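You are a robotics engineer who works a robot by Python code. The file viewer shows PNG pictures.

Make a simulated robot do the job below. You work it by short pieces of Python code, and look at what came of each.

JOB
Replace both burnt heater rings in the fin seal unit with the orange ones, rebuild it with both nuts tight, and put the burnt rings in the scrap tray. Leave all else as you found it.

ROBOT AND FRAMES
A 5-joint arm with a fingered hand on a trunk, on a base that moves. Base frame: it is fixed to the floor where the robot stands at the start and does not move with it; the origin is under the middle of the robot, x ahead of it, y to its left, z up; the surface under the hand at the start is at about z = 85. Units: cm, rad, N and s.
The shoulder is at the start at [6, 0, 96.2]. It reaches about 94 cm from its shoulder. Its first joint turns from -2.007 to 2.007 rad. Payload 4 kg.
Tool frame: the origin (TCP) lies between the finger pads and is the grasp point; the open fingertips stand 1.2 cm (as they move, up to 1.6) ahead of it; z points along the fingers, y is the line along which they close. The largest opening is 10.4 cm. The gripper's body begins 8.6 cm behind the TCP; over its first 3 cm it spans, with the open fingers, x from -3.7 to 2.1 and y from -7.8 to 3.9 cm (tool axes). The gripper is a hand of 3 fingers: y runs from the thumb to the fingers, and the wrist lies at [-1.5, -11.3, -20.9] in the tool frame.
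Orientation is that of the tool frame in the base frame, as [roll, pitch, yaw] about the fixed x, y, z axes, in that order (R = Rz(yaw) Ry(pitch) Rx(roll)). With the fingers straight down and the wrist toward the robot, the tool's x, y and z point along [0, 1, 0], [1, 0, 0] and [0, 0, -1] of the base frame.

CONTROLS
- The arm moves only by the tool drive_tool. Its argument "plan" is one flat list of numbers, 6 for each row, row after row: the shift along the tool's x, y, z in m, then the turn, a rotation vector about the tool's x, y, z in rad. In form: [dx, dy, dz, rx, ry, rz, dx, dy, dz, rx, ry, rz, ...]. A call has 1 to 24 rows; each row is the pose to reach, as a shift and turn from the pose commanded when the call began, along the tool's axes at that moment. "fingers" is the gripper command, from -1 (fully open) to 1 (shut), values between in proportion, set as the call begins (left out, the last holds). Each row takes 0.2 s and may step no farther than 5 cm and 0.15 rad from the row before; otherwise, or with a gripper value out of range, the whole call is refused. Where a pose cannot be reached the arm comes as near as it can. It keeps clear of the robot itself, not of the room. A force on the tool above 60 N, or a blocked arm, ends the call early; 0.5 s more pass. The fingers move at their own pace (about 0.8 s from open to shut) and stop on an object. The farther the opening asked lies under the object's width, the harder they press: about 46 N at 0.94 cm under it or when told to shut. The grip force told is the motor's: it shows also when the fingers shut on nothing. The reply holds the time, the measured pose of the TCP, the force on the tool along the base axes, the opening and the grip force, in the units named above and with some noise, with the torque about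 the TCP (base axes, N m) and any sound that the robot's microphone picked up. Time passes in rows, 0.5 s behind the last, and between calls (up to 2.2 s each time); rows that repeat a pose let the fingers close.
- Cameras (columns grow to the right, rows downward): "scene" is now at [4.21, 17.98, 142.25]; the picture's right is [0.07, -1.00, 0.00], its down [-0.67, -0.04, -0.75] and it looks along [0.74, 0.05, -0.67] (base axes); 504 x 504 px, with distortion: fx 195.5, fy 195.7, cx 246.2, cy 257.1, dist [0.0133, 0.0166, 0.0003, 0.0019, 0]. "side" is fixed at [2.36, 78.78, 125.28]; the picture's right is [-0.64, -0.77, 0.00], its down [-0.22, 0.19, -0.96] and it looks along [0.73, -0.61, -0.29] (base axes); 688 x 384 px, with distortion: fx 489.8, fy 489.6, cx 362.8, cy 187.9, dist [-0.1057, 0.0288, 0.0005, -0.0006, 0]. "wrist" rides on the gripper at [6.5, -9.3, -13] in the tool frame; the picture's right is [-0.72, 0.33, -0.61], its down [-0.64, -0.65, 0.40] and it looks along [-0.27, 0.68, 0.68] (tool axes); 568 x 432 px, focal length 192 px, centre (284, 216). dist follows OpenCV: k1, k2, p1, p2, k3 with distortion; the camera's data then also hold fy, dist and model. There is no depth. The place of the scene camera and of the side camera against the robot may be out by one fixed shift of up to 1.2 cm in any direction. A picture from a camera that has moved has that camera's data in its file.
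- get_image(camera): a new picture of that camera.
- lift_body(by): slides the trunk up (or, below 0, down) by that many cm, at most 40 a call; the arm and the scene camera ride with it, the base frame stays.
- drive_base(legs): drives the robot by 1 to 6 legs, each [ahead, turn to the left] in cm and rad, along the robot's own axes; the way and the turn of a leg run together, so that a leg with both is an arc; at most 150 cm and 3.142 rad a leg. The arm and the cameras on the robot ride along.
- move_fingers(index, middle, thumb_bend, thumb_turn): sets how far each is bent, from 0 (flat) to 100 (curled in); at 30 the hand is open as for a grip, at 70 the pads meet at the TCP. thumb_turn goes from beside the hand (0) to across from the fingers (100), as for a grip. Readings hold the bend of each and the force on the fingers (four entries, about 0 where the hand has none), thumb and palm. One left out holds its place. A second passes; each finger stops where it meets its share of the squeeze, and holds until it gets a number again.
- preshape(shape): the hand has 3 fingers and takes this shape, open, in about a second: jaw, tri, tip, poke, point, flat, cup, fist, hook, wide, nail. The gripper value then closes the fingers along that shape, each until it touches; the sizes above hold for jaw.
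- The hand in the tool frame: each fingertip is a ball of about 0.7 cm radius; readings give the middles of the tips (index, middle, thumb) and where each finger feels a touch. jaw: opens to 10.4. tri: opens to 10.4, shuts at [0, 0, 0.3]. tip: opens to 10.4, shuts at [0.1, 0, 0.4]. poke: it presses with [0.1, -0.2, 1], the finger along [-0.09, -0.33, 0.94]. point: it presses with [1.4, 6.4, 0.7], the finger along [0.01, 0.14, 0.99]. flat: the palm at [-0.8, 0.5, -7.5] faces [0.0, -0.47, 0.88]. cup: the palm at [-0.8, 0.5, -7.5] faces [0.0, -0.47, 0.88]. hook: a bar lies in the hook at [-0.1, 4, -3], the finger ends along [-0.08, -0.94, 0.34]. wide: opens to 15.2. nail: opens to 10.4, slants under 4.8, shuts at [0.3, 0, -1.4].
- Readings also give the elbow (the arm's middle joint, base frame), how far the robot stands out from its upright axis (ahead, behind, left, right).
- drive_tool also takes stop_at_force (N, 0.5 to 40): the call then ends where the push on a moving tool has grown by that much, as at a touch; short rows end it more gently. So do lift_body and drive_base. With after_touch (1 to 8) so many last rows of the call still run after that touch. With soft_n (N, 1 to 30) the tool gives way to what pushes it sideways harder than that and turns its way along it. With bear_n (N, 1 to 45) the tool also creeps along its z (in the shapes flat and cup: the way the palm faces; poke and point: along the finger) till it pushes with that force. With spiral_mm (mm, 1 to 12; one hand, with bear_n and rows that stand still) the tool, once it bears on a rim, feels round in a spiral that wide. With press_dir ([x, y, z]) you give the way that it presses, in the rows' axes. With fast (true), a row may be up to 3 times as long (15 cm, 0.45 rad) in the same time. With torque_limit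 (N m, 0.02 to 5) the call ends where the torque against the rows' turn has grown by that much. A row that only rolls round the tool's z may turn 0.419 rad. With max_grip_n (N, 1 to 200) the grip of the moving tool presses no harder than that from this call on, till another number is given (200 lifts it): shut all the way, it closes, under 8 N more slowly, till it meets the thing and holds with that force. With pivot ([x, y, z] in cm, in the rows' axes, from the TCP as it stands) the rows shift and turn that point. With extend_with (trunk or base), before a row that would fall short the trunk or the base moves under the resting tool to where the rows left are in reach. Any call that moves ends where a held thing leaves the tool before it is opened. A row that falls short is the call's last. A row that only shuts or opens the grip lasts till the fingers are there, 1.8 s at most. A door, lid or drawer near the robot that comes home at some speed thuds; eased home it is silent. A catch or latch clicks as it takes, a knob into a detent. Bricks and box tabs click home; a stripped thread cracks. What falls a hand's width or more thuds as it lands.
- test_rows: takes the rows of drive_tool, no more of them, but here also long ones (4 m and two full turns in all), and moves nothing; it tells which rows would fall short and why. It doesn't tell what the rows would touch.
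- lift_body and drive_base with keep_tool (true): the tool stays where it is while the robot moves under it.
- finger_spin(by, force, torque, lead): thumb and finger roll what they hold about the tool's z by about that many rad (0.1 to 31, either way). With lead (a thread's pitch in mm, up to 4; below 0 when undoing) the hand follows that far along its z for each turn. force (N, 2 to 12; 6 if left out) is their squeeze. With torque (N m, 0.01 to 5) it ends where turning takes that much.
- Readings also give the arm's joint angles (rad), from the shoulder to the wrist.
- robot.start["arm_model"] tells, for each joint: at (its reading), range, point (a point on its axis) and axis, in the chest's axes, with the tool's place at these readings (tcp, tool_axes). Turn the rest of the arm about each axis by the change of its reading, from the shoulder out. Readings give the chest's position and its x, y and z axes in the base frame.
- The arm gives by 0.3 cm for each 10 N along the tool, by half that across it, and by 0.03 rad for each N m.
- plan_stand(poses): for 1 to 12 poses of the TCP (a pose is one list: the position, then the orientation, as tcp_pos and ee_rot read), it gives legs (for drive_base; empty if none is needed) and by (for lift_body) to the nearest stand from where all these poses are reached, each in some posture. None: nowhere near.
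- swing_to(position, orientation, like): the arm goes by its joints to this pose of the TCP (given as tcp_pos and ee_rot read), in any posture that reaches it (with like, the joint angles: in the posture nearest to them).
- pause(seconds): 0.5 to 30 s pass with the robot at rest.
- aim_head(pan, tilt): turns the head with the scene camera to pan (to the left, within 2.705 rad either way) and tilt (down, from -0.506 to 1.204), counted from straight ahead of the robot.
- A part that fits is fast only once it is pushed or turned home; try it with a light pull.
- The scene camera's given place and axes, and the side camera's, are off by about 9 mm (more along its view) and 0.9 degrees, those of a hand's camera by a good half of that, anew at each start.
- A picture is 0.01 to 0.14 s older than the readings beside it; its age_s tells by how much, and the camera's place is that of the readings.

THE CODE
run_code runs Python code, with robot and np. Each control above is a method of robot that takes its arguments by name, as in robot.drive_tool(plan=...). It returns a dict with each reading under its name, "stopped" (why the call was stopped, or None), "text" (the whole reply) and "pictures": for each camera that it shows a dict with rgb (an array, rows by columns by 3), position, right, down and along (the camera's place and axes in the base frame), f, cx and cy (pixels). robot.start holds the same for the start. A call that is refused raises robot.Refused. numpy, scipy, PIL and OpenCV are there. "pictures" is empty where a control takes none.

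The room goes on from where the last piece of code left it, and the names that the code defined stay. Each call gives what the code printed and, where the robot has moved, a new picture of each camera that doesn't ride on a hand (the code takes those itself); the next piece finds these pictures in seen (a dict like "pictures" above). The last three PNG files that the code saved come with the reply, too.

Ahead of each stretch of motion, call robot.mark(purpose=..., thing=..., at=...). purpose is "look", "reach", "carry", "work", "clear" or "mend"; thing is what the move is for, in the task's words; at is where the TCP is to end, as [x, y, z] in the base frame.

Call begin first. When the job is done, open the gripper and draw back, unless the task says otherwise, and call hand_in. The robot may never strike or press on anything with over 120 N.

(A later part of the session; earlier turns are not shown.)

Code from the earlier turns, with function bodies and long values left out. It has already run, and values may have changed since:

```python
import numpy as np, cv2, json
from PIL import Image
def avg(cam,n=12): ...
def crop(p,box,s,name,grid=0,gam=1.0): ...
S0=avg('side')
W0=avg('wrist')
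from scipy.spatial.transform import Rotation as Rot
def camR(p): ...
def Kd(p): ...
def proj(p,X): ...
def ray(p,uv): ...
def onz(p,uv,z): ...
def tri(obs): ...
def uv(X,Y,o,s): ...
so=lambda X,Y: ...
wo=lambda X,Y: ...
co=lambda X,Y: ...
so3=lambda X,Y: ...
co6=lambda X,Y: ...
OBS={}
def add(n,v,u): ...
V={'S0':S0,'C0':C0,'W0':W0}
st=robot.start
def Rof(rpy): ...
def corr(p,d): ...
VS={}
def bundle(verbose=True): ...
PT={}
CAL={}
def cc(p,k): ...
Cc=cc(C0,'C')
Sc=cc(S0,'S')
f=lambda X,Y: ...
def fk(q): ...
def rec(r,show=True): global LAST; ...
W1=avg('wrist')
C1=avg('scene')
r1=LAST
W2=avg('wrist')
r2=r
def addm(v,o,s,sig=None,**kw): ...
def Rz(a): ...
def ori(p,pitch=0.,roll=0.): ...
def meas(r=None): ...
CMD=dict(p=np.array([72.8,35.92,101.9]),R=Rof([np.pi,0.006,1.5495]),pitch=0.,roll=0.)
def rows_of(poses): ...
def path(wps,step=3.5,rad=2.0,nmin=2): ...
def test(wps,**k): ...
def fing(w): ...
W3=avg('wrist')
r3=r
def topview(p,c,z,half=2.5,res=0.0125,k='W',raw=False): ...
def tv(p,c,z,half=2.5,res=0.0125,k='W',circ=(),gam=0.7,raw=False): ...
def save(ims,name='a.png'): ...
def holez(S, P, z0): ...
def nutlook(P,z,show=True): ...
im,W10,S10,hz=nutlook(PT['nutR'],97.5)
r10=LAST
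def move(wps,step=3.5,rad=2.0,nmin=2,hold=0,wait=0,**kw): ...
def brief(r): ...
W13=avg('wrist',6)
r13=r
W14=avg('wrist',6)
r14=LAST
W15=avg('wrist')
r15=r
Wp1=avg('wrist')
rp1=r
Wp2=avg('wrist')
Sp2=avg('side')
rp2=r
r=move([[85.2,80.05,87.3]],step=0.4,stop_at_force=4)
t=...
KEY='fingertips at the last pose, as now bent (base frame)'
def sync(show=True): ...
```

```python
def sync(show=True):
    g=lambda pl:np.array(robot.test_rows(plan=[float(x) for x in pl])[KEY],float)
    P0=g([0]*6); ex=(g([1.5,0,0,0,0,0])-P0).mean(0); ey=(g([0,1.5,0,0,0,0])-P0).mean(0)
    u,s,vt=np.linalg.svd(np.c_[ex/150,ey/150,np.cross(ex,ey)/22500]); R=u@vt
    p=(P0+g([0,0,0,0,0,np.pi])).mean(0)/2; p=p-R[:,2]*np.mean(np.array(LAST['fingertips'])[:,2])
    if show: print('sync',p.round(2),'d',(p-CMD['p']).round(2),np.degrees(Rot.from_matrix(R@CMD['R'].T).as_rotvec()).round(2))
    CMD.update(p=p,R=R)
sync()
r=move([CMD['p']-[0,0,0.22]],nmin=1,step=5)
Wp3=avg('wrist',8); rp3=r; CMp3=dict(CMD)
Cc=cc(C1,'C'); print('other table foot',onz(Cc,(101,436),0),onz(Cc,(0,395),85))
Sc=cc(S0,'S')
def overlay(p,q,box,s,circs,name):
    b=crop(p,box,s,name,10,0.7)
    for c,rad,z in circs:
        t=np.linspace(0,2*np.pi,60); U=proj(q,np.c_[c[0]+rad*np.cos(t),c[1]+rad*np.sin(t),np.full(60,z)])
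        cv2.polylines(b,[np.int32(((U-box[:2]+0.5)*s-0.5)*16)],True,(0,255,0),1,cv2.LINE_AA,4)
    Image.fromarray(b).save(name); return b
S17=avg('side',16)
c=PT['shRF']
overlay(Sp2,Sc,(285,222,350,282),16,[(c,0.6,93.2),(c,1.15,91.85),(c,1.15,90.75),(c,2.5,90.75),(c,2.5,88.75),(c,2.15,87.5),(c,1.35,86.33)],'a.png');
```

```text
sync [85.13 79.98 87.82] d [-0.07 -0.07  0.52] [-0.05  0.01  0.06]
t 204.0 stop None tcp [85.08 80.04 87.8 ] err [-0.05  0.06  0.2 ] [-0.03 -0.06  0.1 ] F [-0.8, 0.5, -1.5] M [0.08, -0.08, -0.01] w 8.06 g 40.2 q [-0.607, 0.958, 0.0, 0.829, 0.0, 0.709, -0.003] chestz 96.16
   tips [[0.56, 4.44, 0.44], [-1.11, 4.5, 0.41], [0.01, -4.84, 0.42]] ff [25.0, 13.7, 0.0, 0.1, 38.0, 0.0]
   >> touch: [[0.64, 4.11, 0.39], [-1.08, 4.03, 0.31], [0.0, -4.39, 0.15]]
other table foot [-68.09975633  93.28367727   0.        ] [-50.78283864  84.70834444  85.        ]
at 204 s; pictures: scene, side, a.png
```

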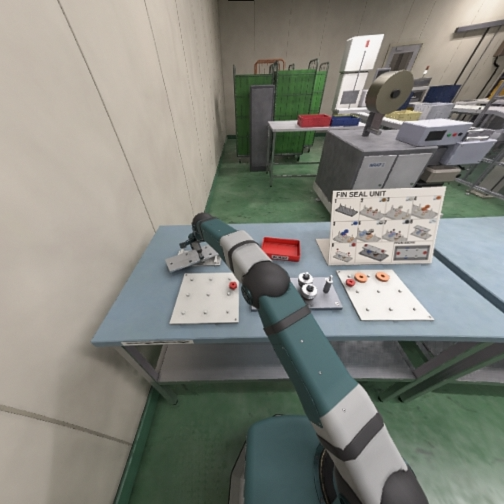

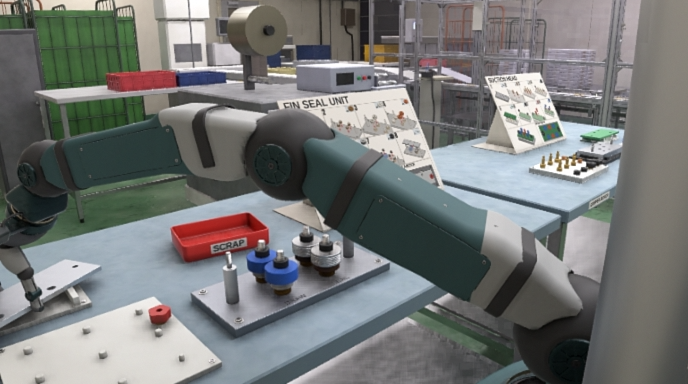

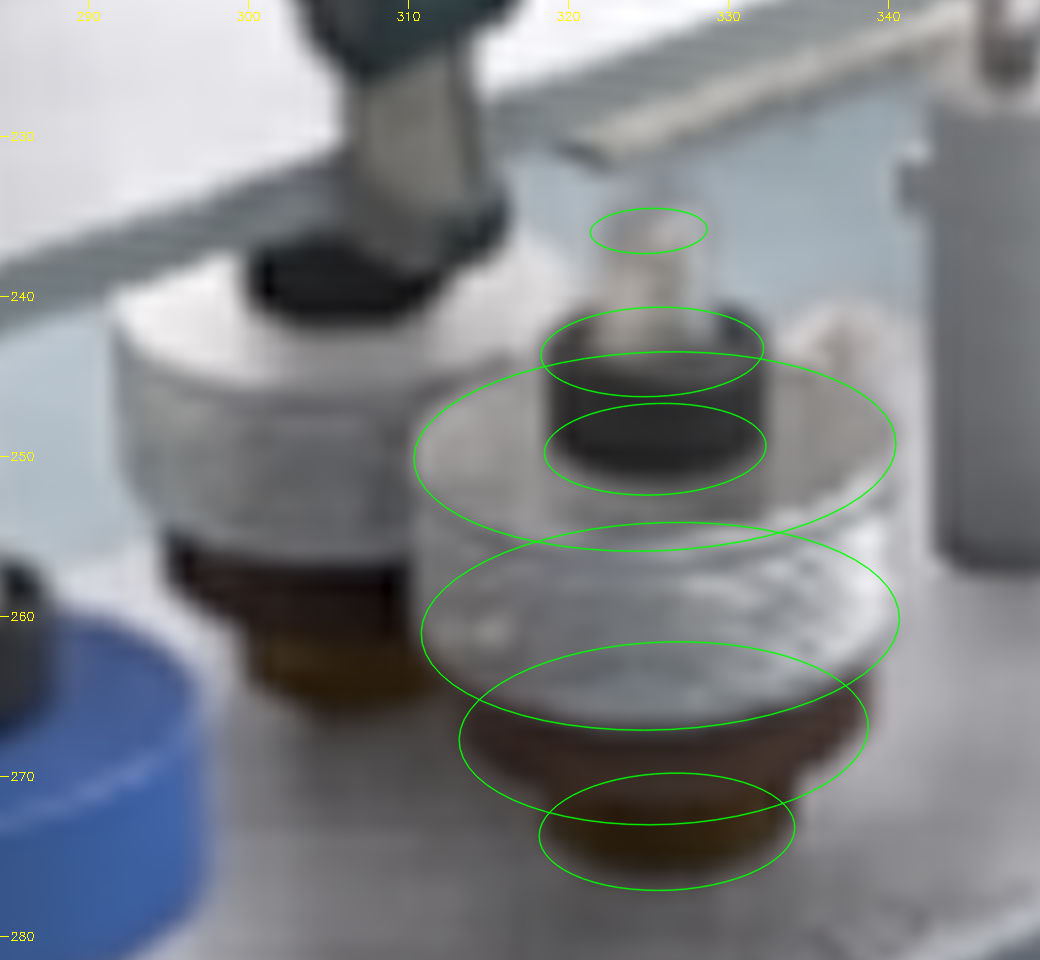

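```python
robot.mark(purpose='clear',thing='top plate',at=[61.6,63.4,100])
r=move([[85.13,79.98,93],[76,73.6,99],[61.6,63.4,100]],step=3.5,rad=4,wait=2,fingers=-1)
W18=avg('wrist'); S18=avg('side'); r18=r
crop(W18,(100,100,400,400),4,'a.png',10); crop(S18,(0,190,420,384),3,'b.png',20)
```

```text
t 212.1 stop None tcp [ 61.67  63.18 100.06] err [ 0.07 -0.22  0.06] [-0.05 -0.14 -0.05] F [0.5, -0.9, 0.2] M [-0.03, -0.01, -0.02] w 9.75 g 0.0 q [-0.59, -0.051, 0.0, 1.988, 0.0, 0.557, -0.003] chestz 96.15
   tips [[0.59, 5.91, 0.29], [-1.13, 5.89, 0.41], [0.0, -5.9, 0.12]] ff [0.0, 0.1, 0.1, 0.0, 0.0, 0.0]
at 214 s; pictures: scene, side, a.png, b.png
```

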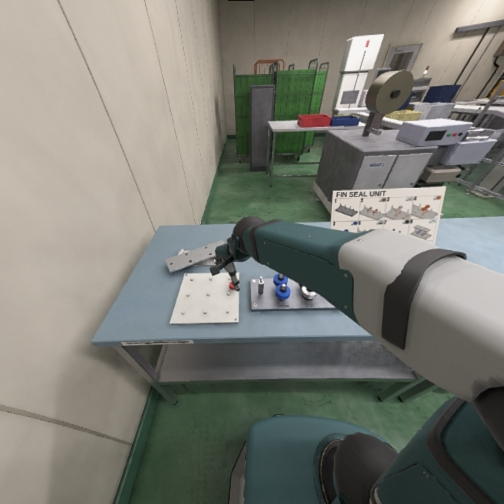

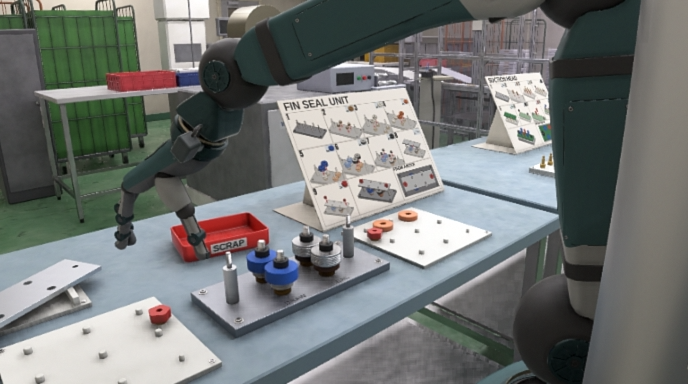

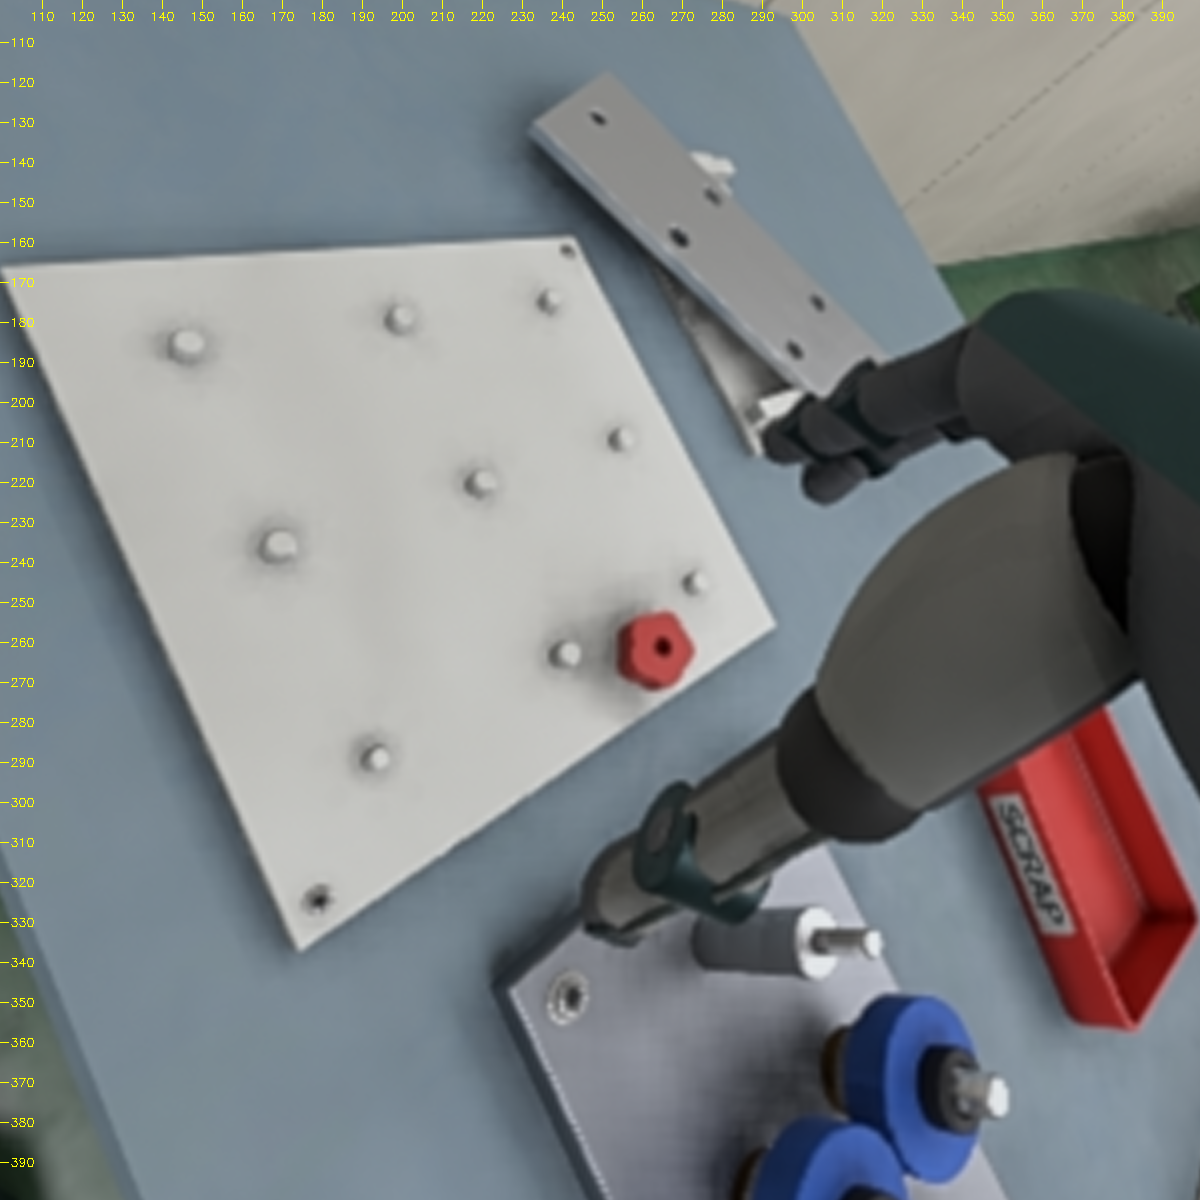

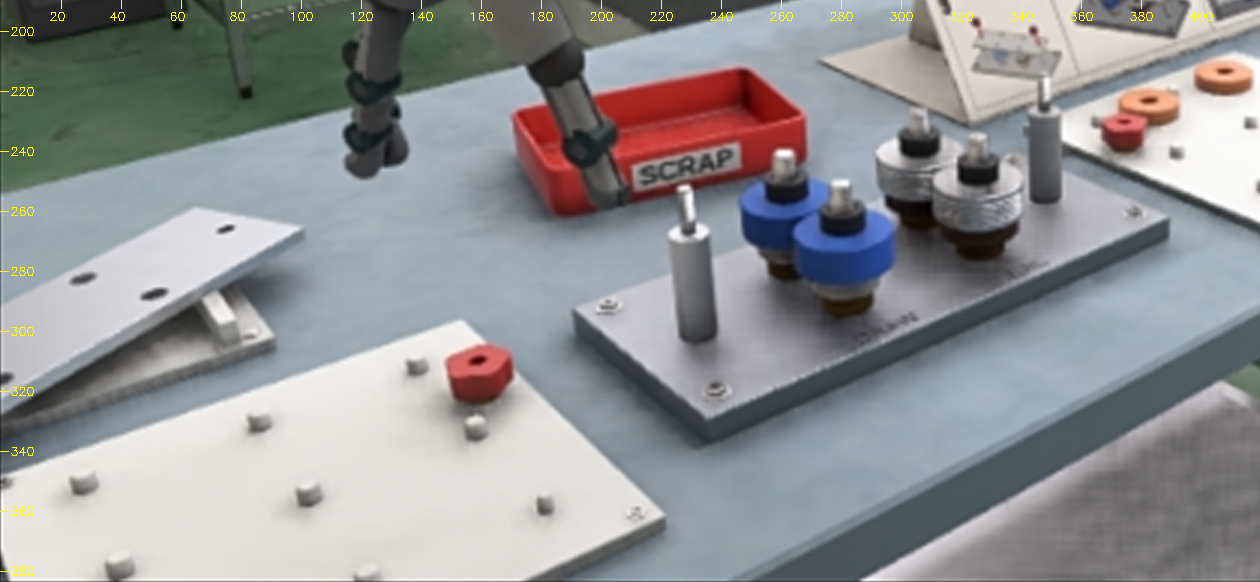

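```python
V['W18']=W18; VS['W18']=(0.08,0.002)
addm('W18',(100,100),4,lFL=(0,269),lBL=(575,237),lBR=(778,625),lFR=(299,952),l00=(188,342),l10=(402,316),l20=(552,299),l01=(281,545),l11=(485,481),l21=(623,437),l02=(378,758),l12=(569,653),l22=(698,581),pkL=(663,647),studL=(874,943),shLB=(997,1096),bFL=(508,990),sFL=(574,997))
baseA=np.array([16.37,35.85]); B=np.array([20.9,-13.05]); d=B-baseA; h=np.arctan2(-d[1],-d[0]); print(h,np.linalg.norm(d),LAST['robot x, y, heading'])
robot.mark(purpose='reach',thing='seal rollers',at=[57.5,25.3,100])
r=rec(robot.drive_base(legs=[[0,float(h+0.013)],[-float(np.linalg.norm(d)),0],[0,float(np.radians(15)-h)]]))
W19=avg('wrist'); C19=avg('scene'); r19=r
crop(W19,(60,60,420,340),3.6,'a.png',10)
```

```text
1.6631707192566818 49.10937690502701 [16.39, 35.75, -0.012]
t: 223.9
tcp_pos: [57.26, 23.69, 100.05]
ee_rot: [3.141, 0.001, 2.382]
force: [0.3, 0.0, 0.7]
wrist_torque: [0.02, 0.0, 0.0]
gripper_width: 9.75
grasp_force: 0.0
shape: jaw
bend: [30.0, 30.0, 35.0, 97.0]
finger forces: [0.1, 0.1, 0.0, 0.0, 0.0, 0.0]
fingertips: [[0.59, 5.91, 0.29], [-1.13, 5.89, 0.41], [0.0, -5.9, 0.12]]
joint angles: [-0.592, -0.051, 0.0, 1.99, 0.0, 0.553, -0.003]
elbow: [26.61, -10.41, 130.17]
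trunk travel left (down, up): [-47.5, 51.5]
robot x, y, heading: [19.25, -13.4, 0.218]
stands out: [52.2, 28.6, 32.8, 32.6]
chest position: [19.54, -13.19, 96.23]
chest axes: [[0.9765, 0.2155, 0.0], [-0.2155, 0.9765, -0.0002], [-0.0001, 0.0002, 1.0]]
head pan, tilt: [0.066, 0.73]
at 225 s; pictures: scene, side, a.png
```

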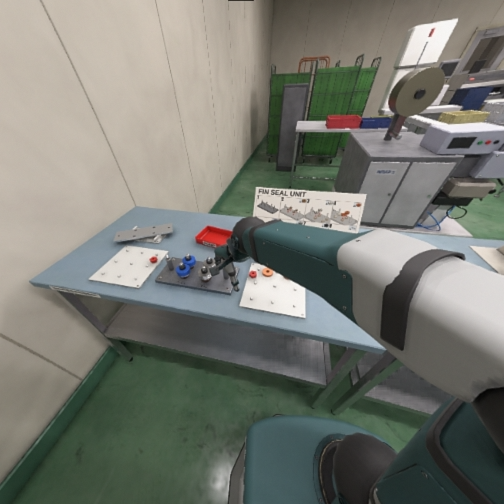

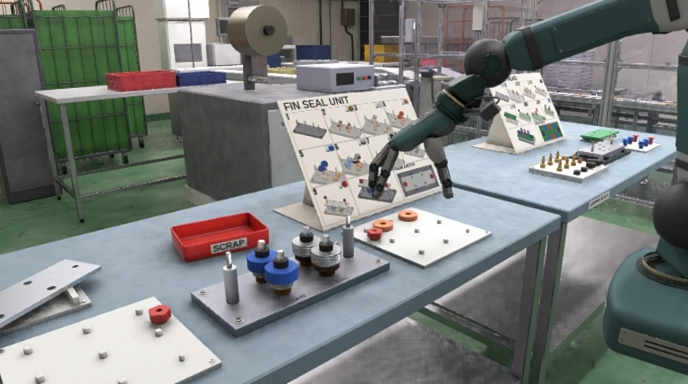

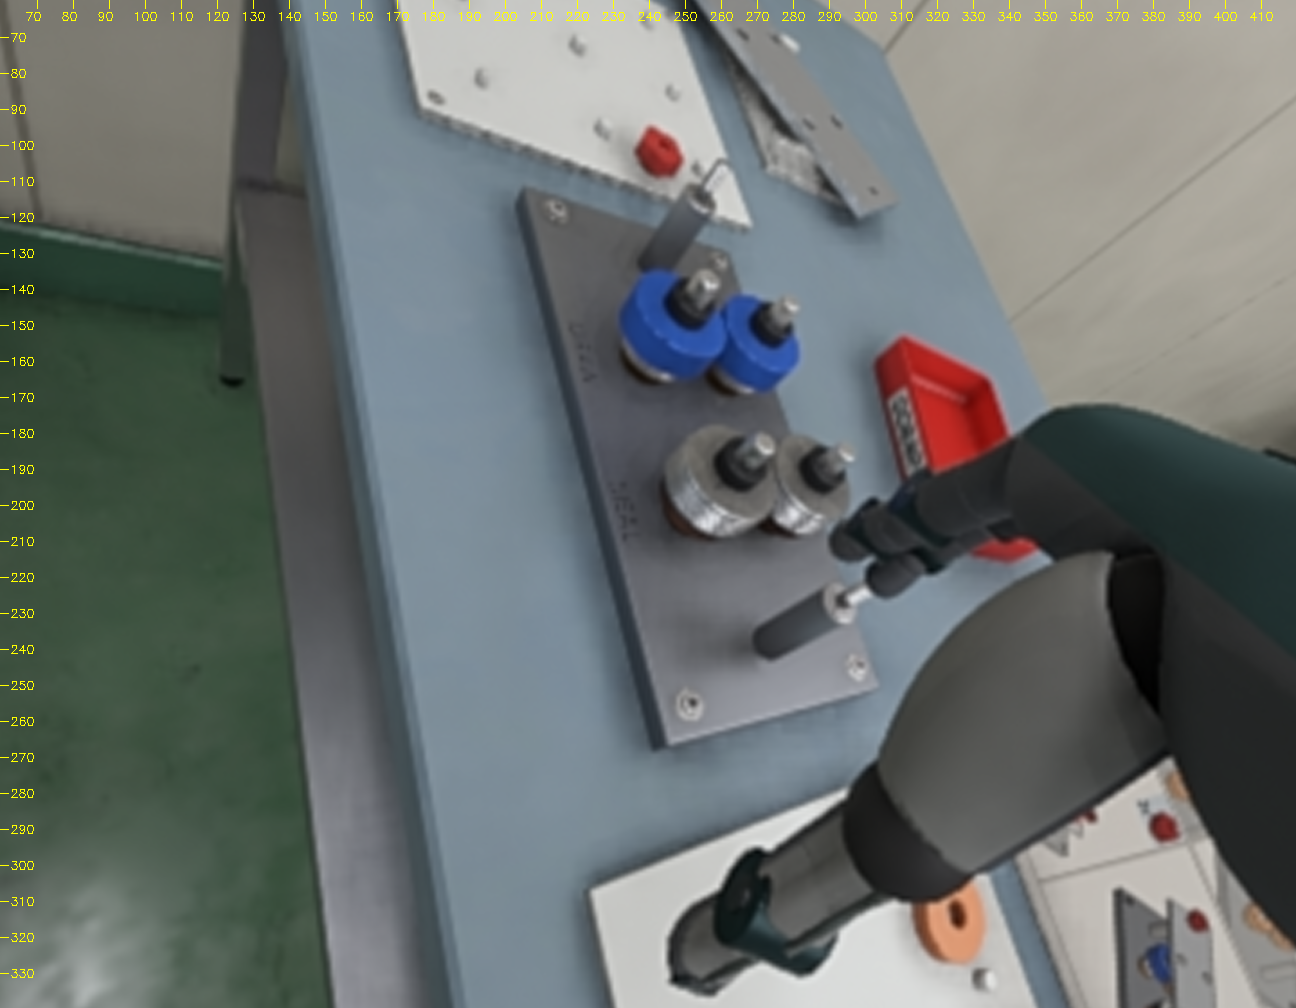

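```python
V['W19']=W19; VS['W19']=(0.08,0.002)
addm('W19',(60,60),3.6,bFL=(526,188),bFR=(667,745),bBR=(879,686),sFR=(692,703),sBR=(859,666),shRF=(765,441),shRB=(846,451),shLF=(710,277),shLB=(791,304),rFL=(589,890),ring1=(958,912),lFR=(419,107),lBR=(752,227),r11=(989,977))
Wc=cc(W19,'W')
for n,o in OBS.items():
    if 'W19' in o: print(n,(proj(Wc,PT[n])[0]-o['W19']).round(1),(onz(Wc,o['W19'],PT[n][2])-PT[n]).round(2))
sync()
print(np.degrees(np.arctan2(CMD['R'][1,1],CMD['R'][0,1])))
```

```text
bFL [-2.  -0.1] [0.41 0.18 0.  ]
bFR [-0.6  0.6] [0.13 0.07 0.  ]
sFR [-0.9  0.5] [0.19 0.06 0.  ]
shLB [-0.4  0.2] [0.12 0.08 0.  ]
shLF [-0.9  1.4] [0.29 0.4  0.  ]
shRB [-0.4  0.6] [0.16 0.15 0.  ]
shRF [-0.8  1.4] [0.25 0.29 0.  ]
ring1 [-1.4  0.8] [0.43 0.   0.  ]
rFL [-1.   0.5] [0.15 0.02 0.  ]
r11 [-28.   22.6] [8.02 0.43 0.  ]
lBR [-0.3  0.5] [0.17 0.25 0.  ]
lFR [-0.1  0.6] [0.04 0.19 0.  ]
bBR [-0.9  0.9] [0.33 0.16 0.  ]
sBR [-0.8  0.8] [0.27 0.13 0.  ]
sync [57.27 23.8  99.96] d [ -4.33 -39.6   -0.04] [-0.02 -0.13 13.17]
46.458725993149265
at 228 s; pictures: scene, side
```

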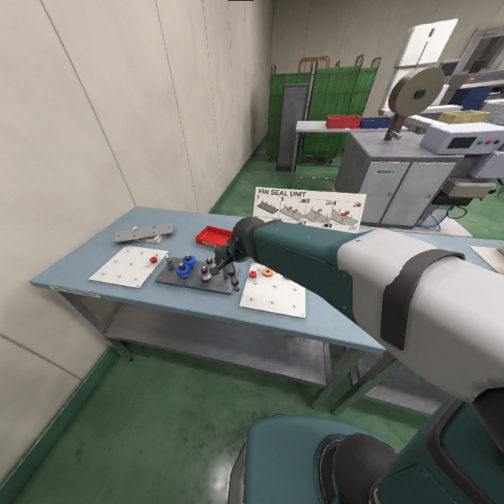

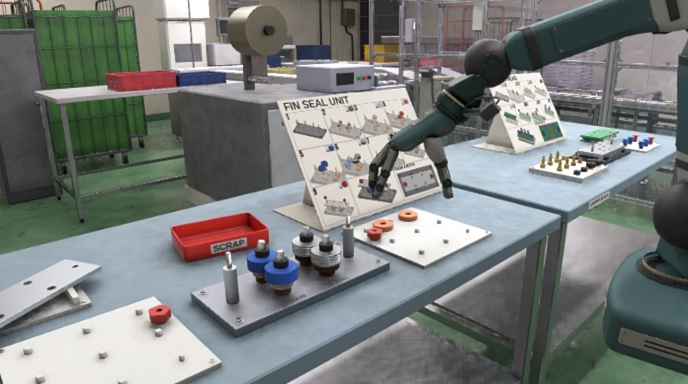

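```python
OBS['r21']['W19']=OBS['r11'].pop('W19')
bundle()
for n in ['studL','studR','shLB','shLF','shRB','shRF','ring1','ring2','pkL','pkR']: print(n,PT[n].round(2))
for k,e in CAL['E'].items(): print(k,e[:3].round(2),np.degrees(e[3:]).round(2))
SH=np.array([25.3,-11.98])
def tcp_for(c,z,off=(0.0,-0.2),pitch=0.):
    p=np.array([c[0],c[1],z],float)
    for i in range(3):
        R=ori(p,pitch); p=np.array([c[0],c[1],z])-R@np.array([off[0],off[1],0])
    return p
g=tcp_for(PT['shRB'],94.0,(0.1,-0.2)); print(g)
robot.mark(purpose='reach',thing='rear seal roller with its collar',at=[float(g[0]),float(g[1]),90.4])
r=move([g+[-1,-1,4],g],rad=3,fingers=fing(6.0))
W20=avg('wrist'); S20=avg('side'); r20=r
crop(W20,(170,150,370,350),5,'a.png',10); crop(S20,(270,180,380,280),9,'b.png',10)
```

```text
S [-0.84  0.59  0.64] [ 0.31  0.18 -0.16]
C [-0.62 -1.24 -0.62] [-0.09  0.6  -0.76]
W [-0.23 -0.23 -0.46] [ 0.37 -0.   -0.05]
{'nut': np.float64(94.77), 'plate': np.float64(92.89), 'base': np.float64(86.3), 'scr': np.float64(86.84), 'sh': np.float64(93.35), 'ring': np.float64(86.81), 'board': np.float64(85.53), 'peg': np.float64(86.19), 'tray': np.float64(88.18), 'rack': np.float64(85.46), 'rail': np.float64(86.85), 'stud': np.float64(94.42), 'pk': np.float64(87.65)}
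S0 rms 0.26 []
C0 rms 0.26 []
W0 rms 0.21 []
W1 rms 0.19 []
W2 rms 0.48 [('tFR', array([3.3, 0.1]))]
C2 rms 0.27 []
W3 rms 0.21 []
W10 rms 0.19 []
W12 rms 0.2 []
W13 rms 0.22 []
W15 rms 0.22 []
W18 rms 0.22 []
W19 rms 0.31 [('bFL', array([-1. , -0.2]))]
studL [66.09 52.68 94.42]
studR [67.68 29.09 94.42]
shLB [69.27 45.57 93.33]
shLF [64.   45.22 93.35]
shRB [69.86 36.61 93.35]
shRF [64.56 36.26 93.35]
ring1 [74.95 14.08 86.82]
ring2 [75.76  5.87 86.8 ]
pkL [68.58 63.01 87.65]
pkR [71.54 19.39 87.65]
W0 [ 0.03 -0.07 -0.04] [-0.03  0.04  0.09]
W1 [-0.03 -0.05  0.  ] [-0.06 -0.02 -0.02]
W2 [ 0.05 -0.07  0.04] [ 0.07 -0.07 -0.06]
C2 [ 0.01  0.   -0.01] [ 0.02 -0.    0.03]
W3 [-0.09  0.03 -0.09] [0.06 0.05 0.11]
W10 [ 0.05 -0.08 -0.  ] [-0.07 -0.09  0.02]
W12 [ 0.04  0.07 -0.02] [ 0.03  0.02 -0.  ]
W13 [ 0.07  0.06 -0.  ] [ 0.03 -0.01  0.02]
W15 [-0.01  0.01  0.02] [-0.03 -0.    0.03]
W18 [-0.08  0.01  0.06] [ 0.   -0.01 -0.1 ]
W19 [-0.06  0.08  0.01] [ 0.04  0.1  -0.09]
[70.0672909  36.68098065 94.        ]
t 229.5 stop None tcp [70.07 36.63 94.05] err [ 0.   -0.05  0.05] [-0.23  0.22 -0.24] F [-0.8, 0.7, 0.2] M [0.01, -0.03, 0.01] w 5.94 g 0.1 q [-0.585, 0.524, 0.0, 1.398, 0.0, 0.578, 0.002] chestz 96.23
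   tips [[0.48, 3.71, 0.41], [-1.18, 3.6, 0.43], [0.03, -3.8, 0.33]] ff [0.0, 0.0, 0.1, 0.0, 0.0, 0.0]
at 229 s; pictures: scene, side, a.png, b.png
```

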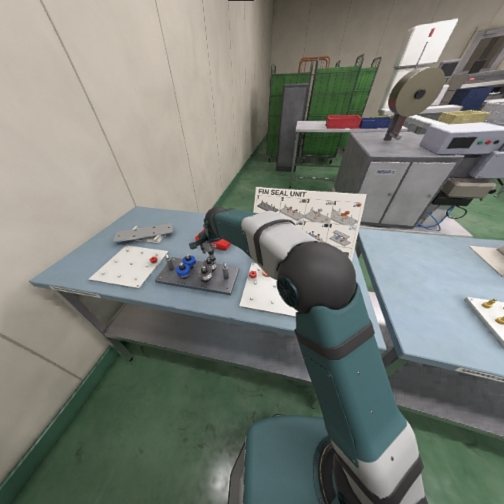

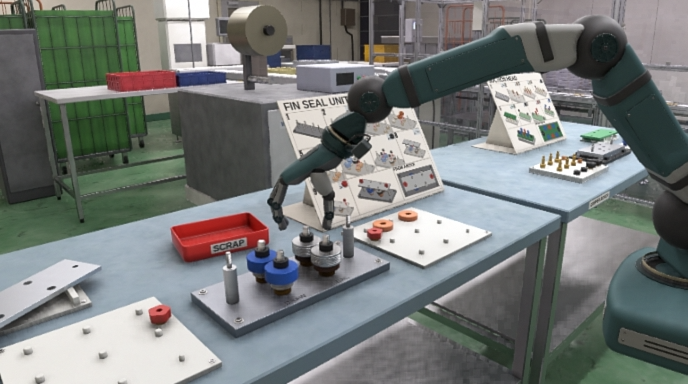

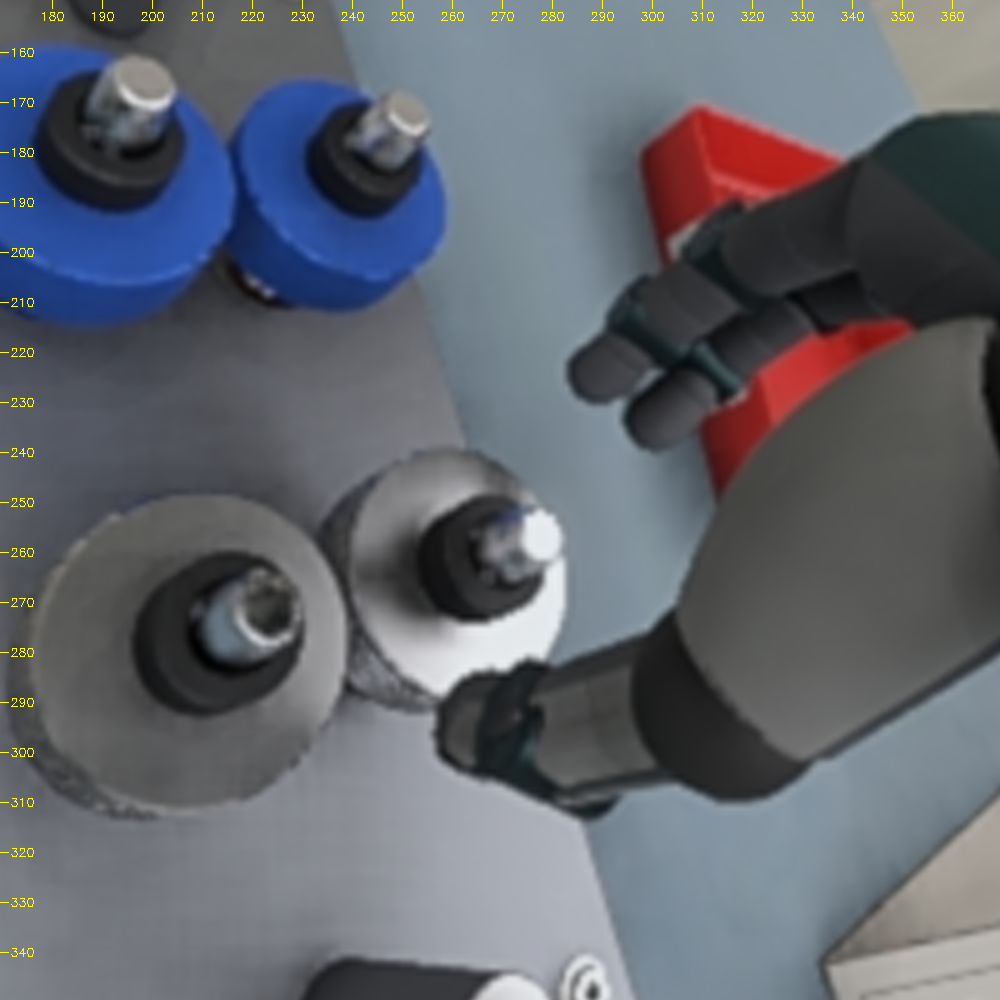

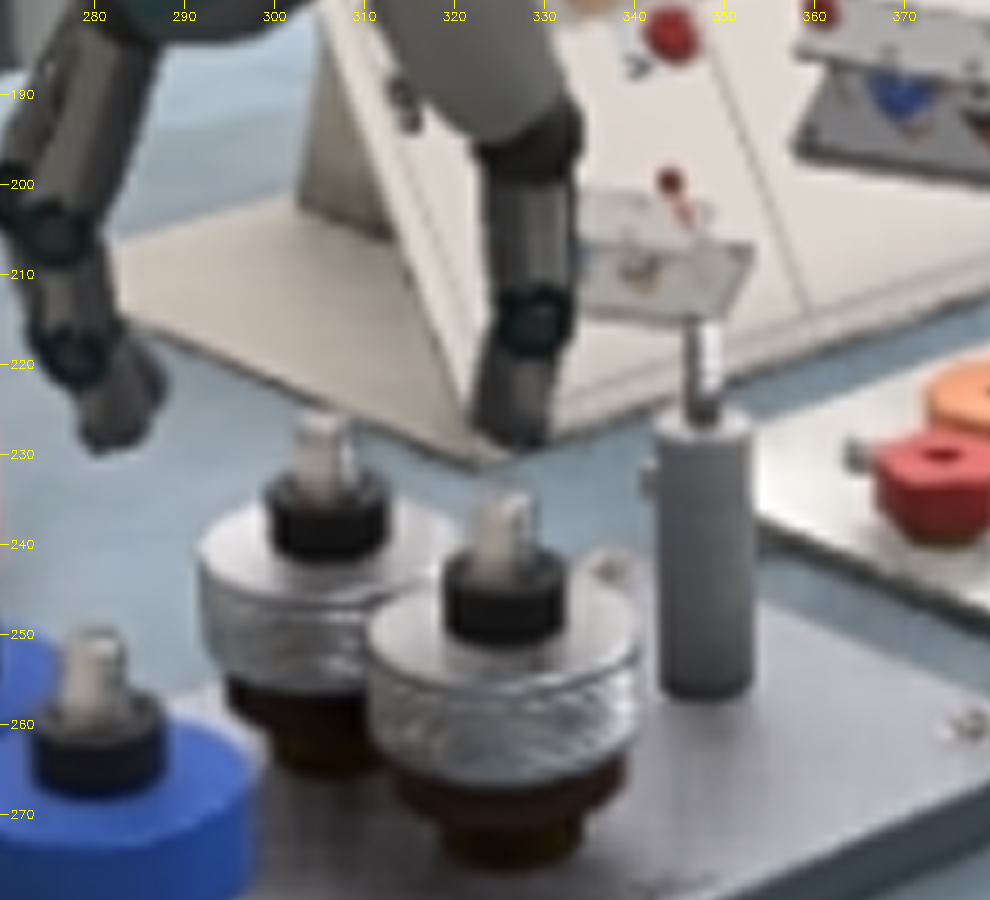

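```python
V['W20']=W20; VS['W20']=(0.08,0.002)
addm('W20',(170,150),5,shRB=(540,534),shRF=(269,606),shLB=(405,112),shLF=(144,80),sBR=(592,981))
pairs=[(st,W0),(r1,W1),(r2,W2),(r3,W3),(r10,W10),(r13,W13),(r14,W14),(r15,W15),(rp1,Wp1),(rp2,Wp2),(rp3,Wp3),(r18,W18),(r19,W19),(r20,W20)]
def nominal():
    ps=[];Rs=[]
    for r_,W in pairs:
        p,R=meas(r_); ps.append(R.T@(W['position']-p)); Rs.append(camR(W)@R)
    ps=np.array(ps); Rm=Rot.from_matrix(Rs).mean()
    print(ps.mean(0).round(3),ps.std(0).round(3),np.degrees((Rot.from_matrix(Rs)*Rm.inv()).as_rotvec().std(0)).round(3))
    M=Rm.as_matrix(); return dict(position=ps.mean(0),right=M[0],down=M[1],along=M[2],f=W0['f'],cx=284.,cy=216.)
WN=nominal()
def WT(): return corr(WN,CAL['W'])     # camera in the tool frame
def toolpose(W):                      # tool pose implied by a picture's camera data
    R=camR(W).T@camR(WN); return W['position']-R@WN['position'],R
for r_,W in pairs[-6:]: 
    print((toolpose(W)[0]-meas(r_)[0]).round(2))
bundle(False)
q=WT()
for n in ('shRB','shRF','shLB','shLF'): print(n,onz(q,OBS[n]['W20'],94.03-93.35).round(2),(CMD['R'].T@(PT[n]-CMD['p'])).round(2))
print(proj(q,r20['fingertips']).round(1),[uv(*a,(170,150),5).round(1) for a in ((602,372),(660,416),(474,720))])
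```

```text
[  6.498  -9.299 -12.894] [0.069 0.074 0.099] [0.089 0.06  0.104]
[-0.    0.02 -0.07]
[ 0.   -0.06  0.13]
[ 0.13 -0.04  0.04]
[-0.06  0.02  0.14]
[0.04 0.09 0.12]
[ 0.08 -0.04 -0.08]
shRB [ 0.19 -0.17  0.68] [ 0.09 -0.2   0.66]
shRF [ 3.75 -4.07  0.68] [ 3.67 -4.11  0.65]
shLB [6.91 5.86 0.68] [6.75 5.86 0.67]
shLF [10.44  2.    0.68] [10.31  1.96  0.65]
[[290.1 224.2]
 [300.8 234.8]
 [265.6 293.7]] [array([290., 224.]), array([301.6, 232.8]), array([264.4, 293.6])]
at 229 s; pictures: none, as the robot has not moved
```

```python
gRB=np.array([g[0],g[1],90.4])
r=move([gRB],step=1.5)
Wq=avg('wrist',6)
if max(r['finger forces'])<2 and abs(r['force'][2])<3:
    r=move([gRB],nmin=1,step=5,fingers=1,max_grip_n=25)
W21=avg('wrist'); S21=avg('side'); r21=r
crop(W21,(190,170,370,340),5,'a.png',10); crop(S21,(270,190,380,280),9,'b.png',10)
```

```text
t 230.5 stop None tcp [70.12 36.67 90.36] err [ 0.05 -0.01 -0.04] [-0.15  0.31 -0.24] F [-0.1, -0.2, 0.5] M [-0.01, 0.01, 0.0] w 5.94 g 0.1 q [-0.585, 0.553, 0.0, 1.457, 0.0, 0.489, 0.002] chestz 96.23
   tips [[0.48, 3.71, 0.41], [-1.18, 3.6, 0.43], [0.03, -3.8, 0.33]] ff [0.0, 0.0, 0.0, 0.0, 0.1, 0.1]
t 232.0 stop None tcp [70.13 36.66 90.36] err [ 0.06 -0.02 -0.04] [-0.15  0.31 -0.24] F [-0.1, -0.5, 0.1] M [0.02, -0.04, 0.02] w 3.79 g 18.7 q [-0.585, 0.553, 0.0, 1.457, 0.0, 0.489, 0.002] chestz 96.23
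   tips [[0.56, 2.32, 0.42], [-1.1, 2.23, 0.3], [0.01, -2.9, 0.13]] ff [12.1, 5.1, 0.0, 0.0, 17.3, 0.0]
   >> mean force: [0.08, 0.09, 0.04]
   >> touch: [[0.54, 2.07, 0.37], [-0.74, 1.97, 1.12], [0.05, -2.75, 0.28]]
at 232 s; pictures: scene, side, a.png, b.png
```

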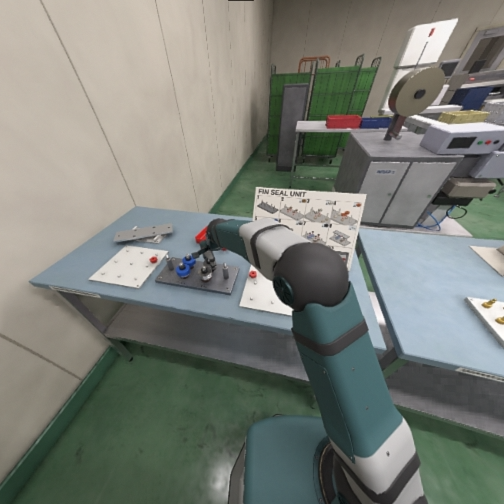

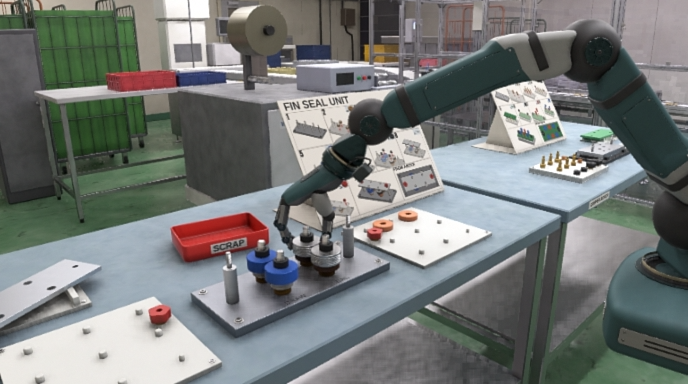

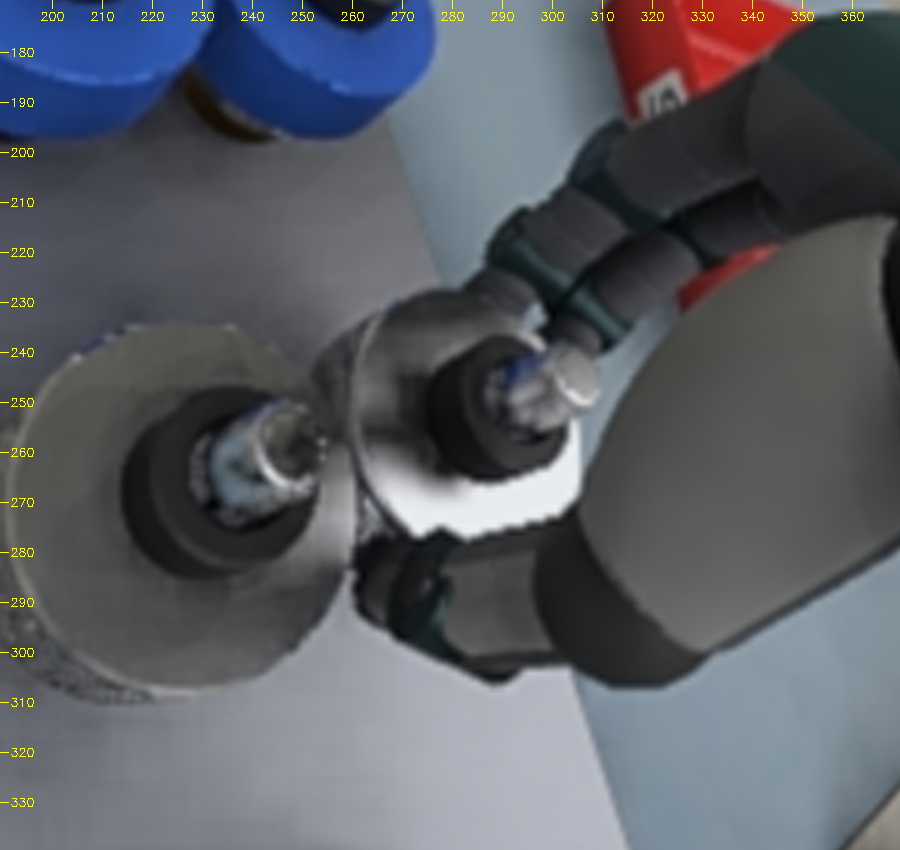

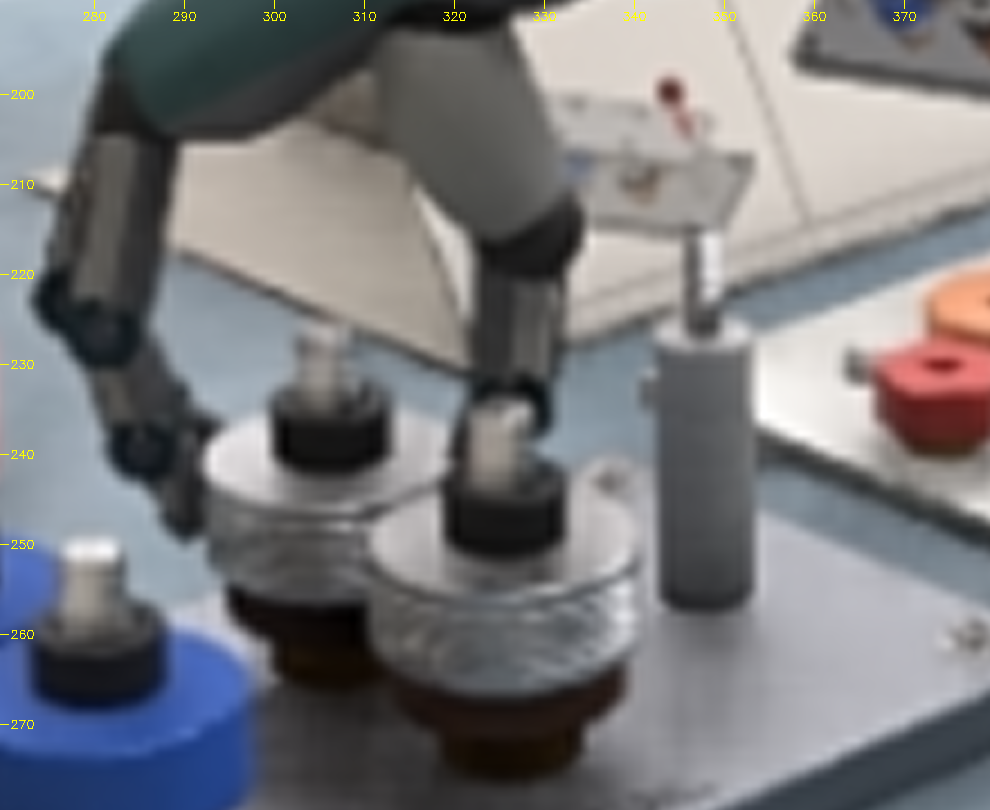

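```python
c00=np.mean([PT[n] for n in ('r00','r01','r10','r11')],0); c01=np.mean([PT[n] for n in ('r01','r02','r11','r12')],0); print(c00,c01)
robot.mark(purpose='carry',thing='rear seal roller with its collar',at=[65.4,6.1,87.2])
r=move([gRB+[0,0,5.6]],step=0.8,stop_at_force=15)
W22=avg('wrist'); S22=avg('side'); r22=r; CM22=dict(CMD)
crop(W22,(190,170,370,340),5,'a.png',10); crop(S22,(270,170,380,280),9,'b.png',10)
```

```text
[64.9156644  13.54104004 86.18854864] [65.39010047  6.08662299 86.19386068]
t 234.9 stop None tcp [70.02 36.66 96.  ] err [-0.05 -0.02  0.  ] [-0.15  0.31 -0.24] F [0.2, -0.1, -2.3] M [0.0, -0.02, 0.0] w 3.16 g 25.2 q [-0.585, 0.504, 0.0, 1.37, 0.0, 0.623, 0.002] chestz 96.23
   tips [[0.72, 2.41, 0.39], [-1.26, 2.14, 0.44], [0.02, -2.93, 0.28]] ff [15.9, 6.6, 0.0, 0.1, 22.3, 0.0]
   >> touch: [[0.64, 2.21, 0.39], [-0.73, 1.88, 1.11], [-0.02, -2.68, 0.23]]
at 235 s; pictures: scene, side, a.png, b.png
```

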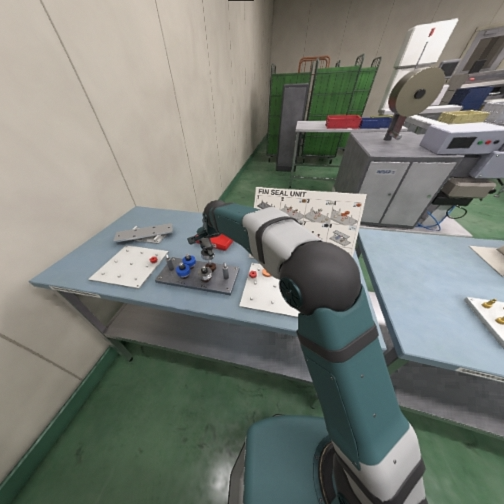

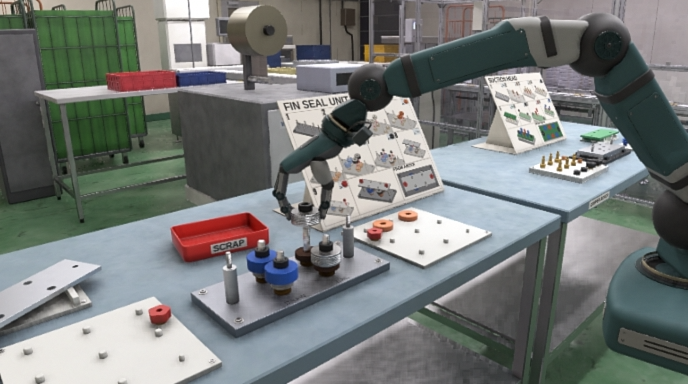

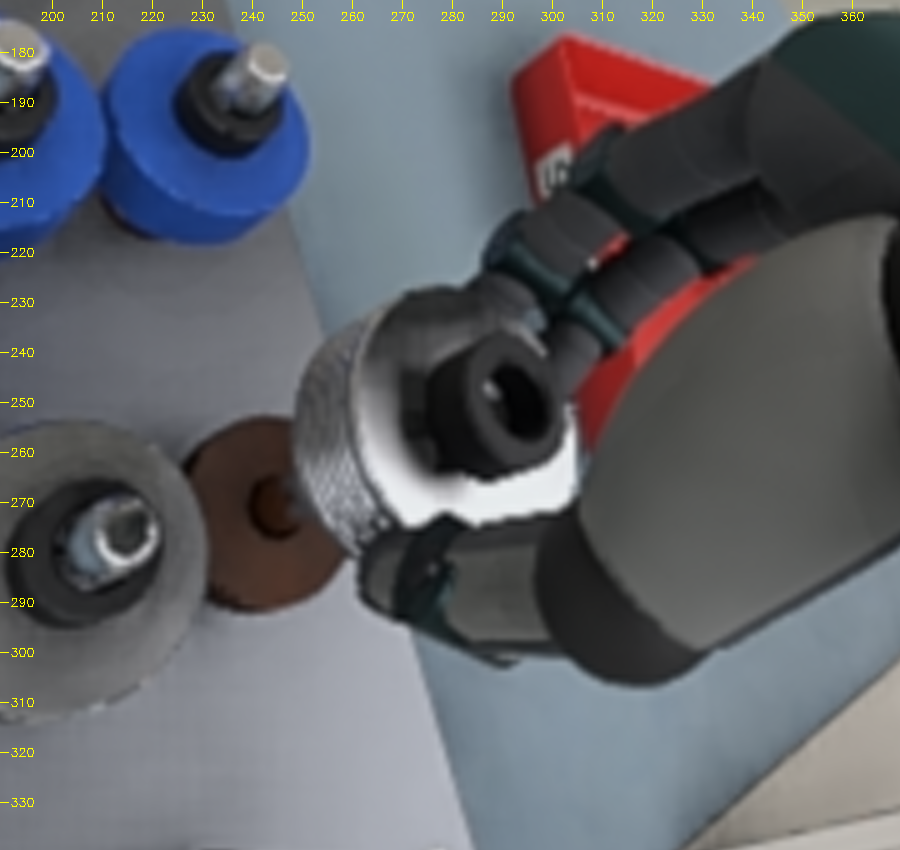

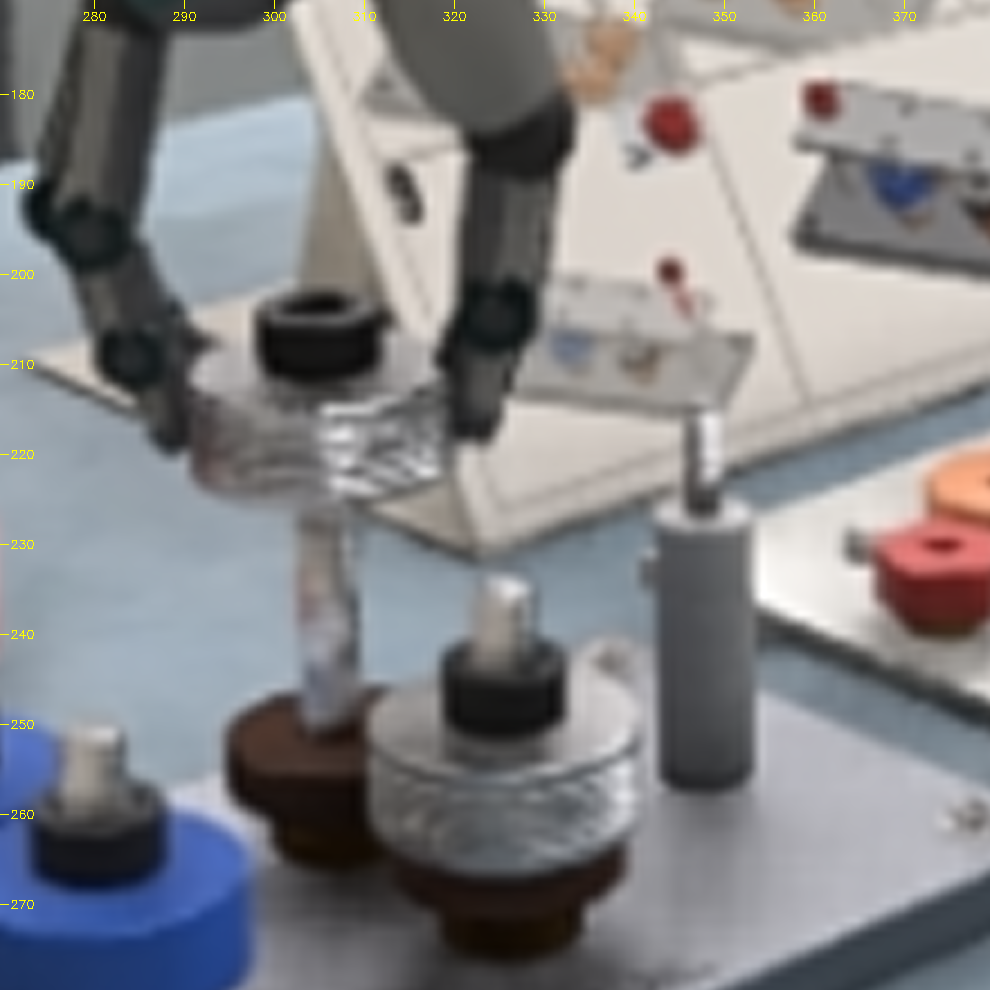

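```python
pkB=tcp_for(c01,87.15,(0.1,-0.3))
r=move([gRB+[0,0,7.3],[67.5,22,97.2],[pkB[0],pkB[1],93],pkB],step=3.0,rad=3)
W23=avg('wrist',8); r23=r
crop(W23,(190,170,370,340),5,'a.png',10)
```

```text
t 238.1 stop None tcp [65.72  6.1  87.36] err [ 0.01 -0.01  0.21] [-0.13 -0.28  0.07] F [0.5, -0.2, 0.5] M [0.01, -0.12, -0.02] w 3.16 g 24.9 q [-0.164, 0.023, 0.0, 2.313, 0.0, 0.155, -0.007] chestz 96.24
   tips [[0.72, 2.41, 0.39], [-1.07, 2.13, 0.46], [0.02, -2.93, 0.28]] ff [15.3, 9.2, 0.0, 0.0, 23.0, 0.0]
   >> touch: [[0.64, 2.11, 0.37], [-0.76, 1.92, 1.08], [0.04, -2.76, 0.29]]
at 238 s; pictures: scene, side, a.png
```

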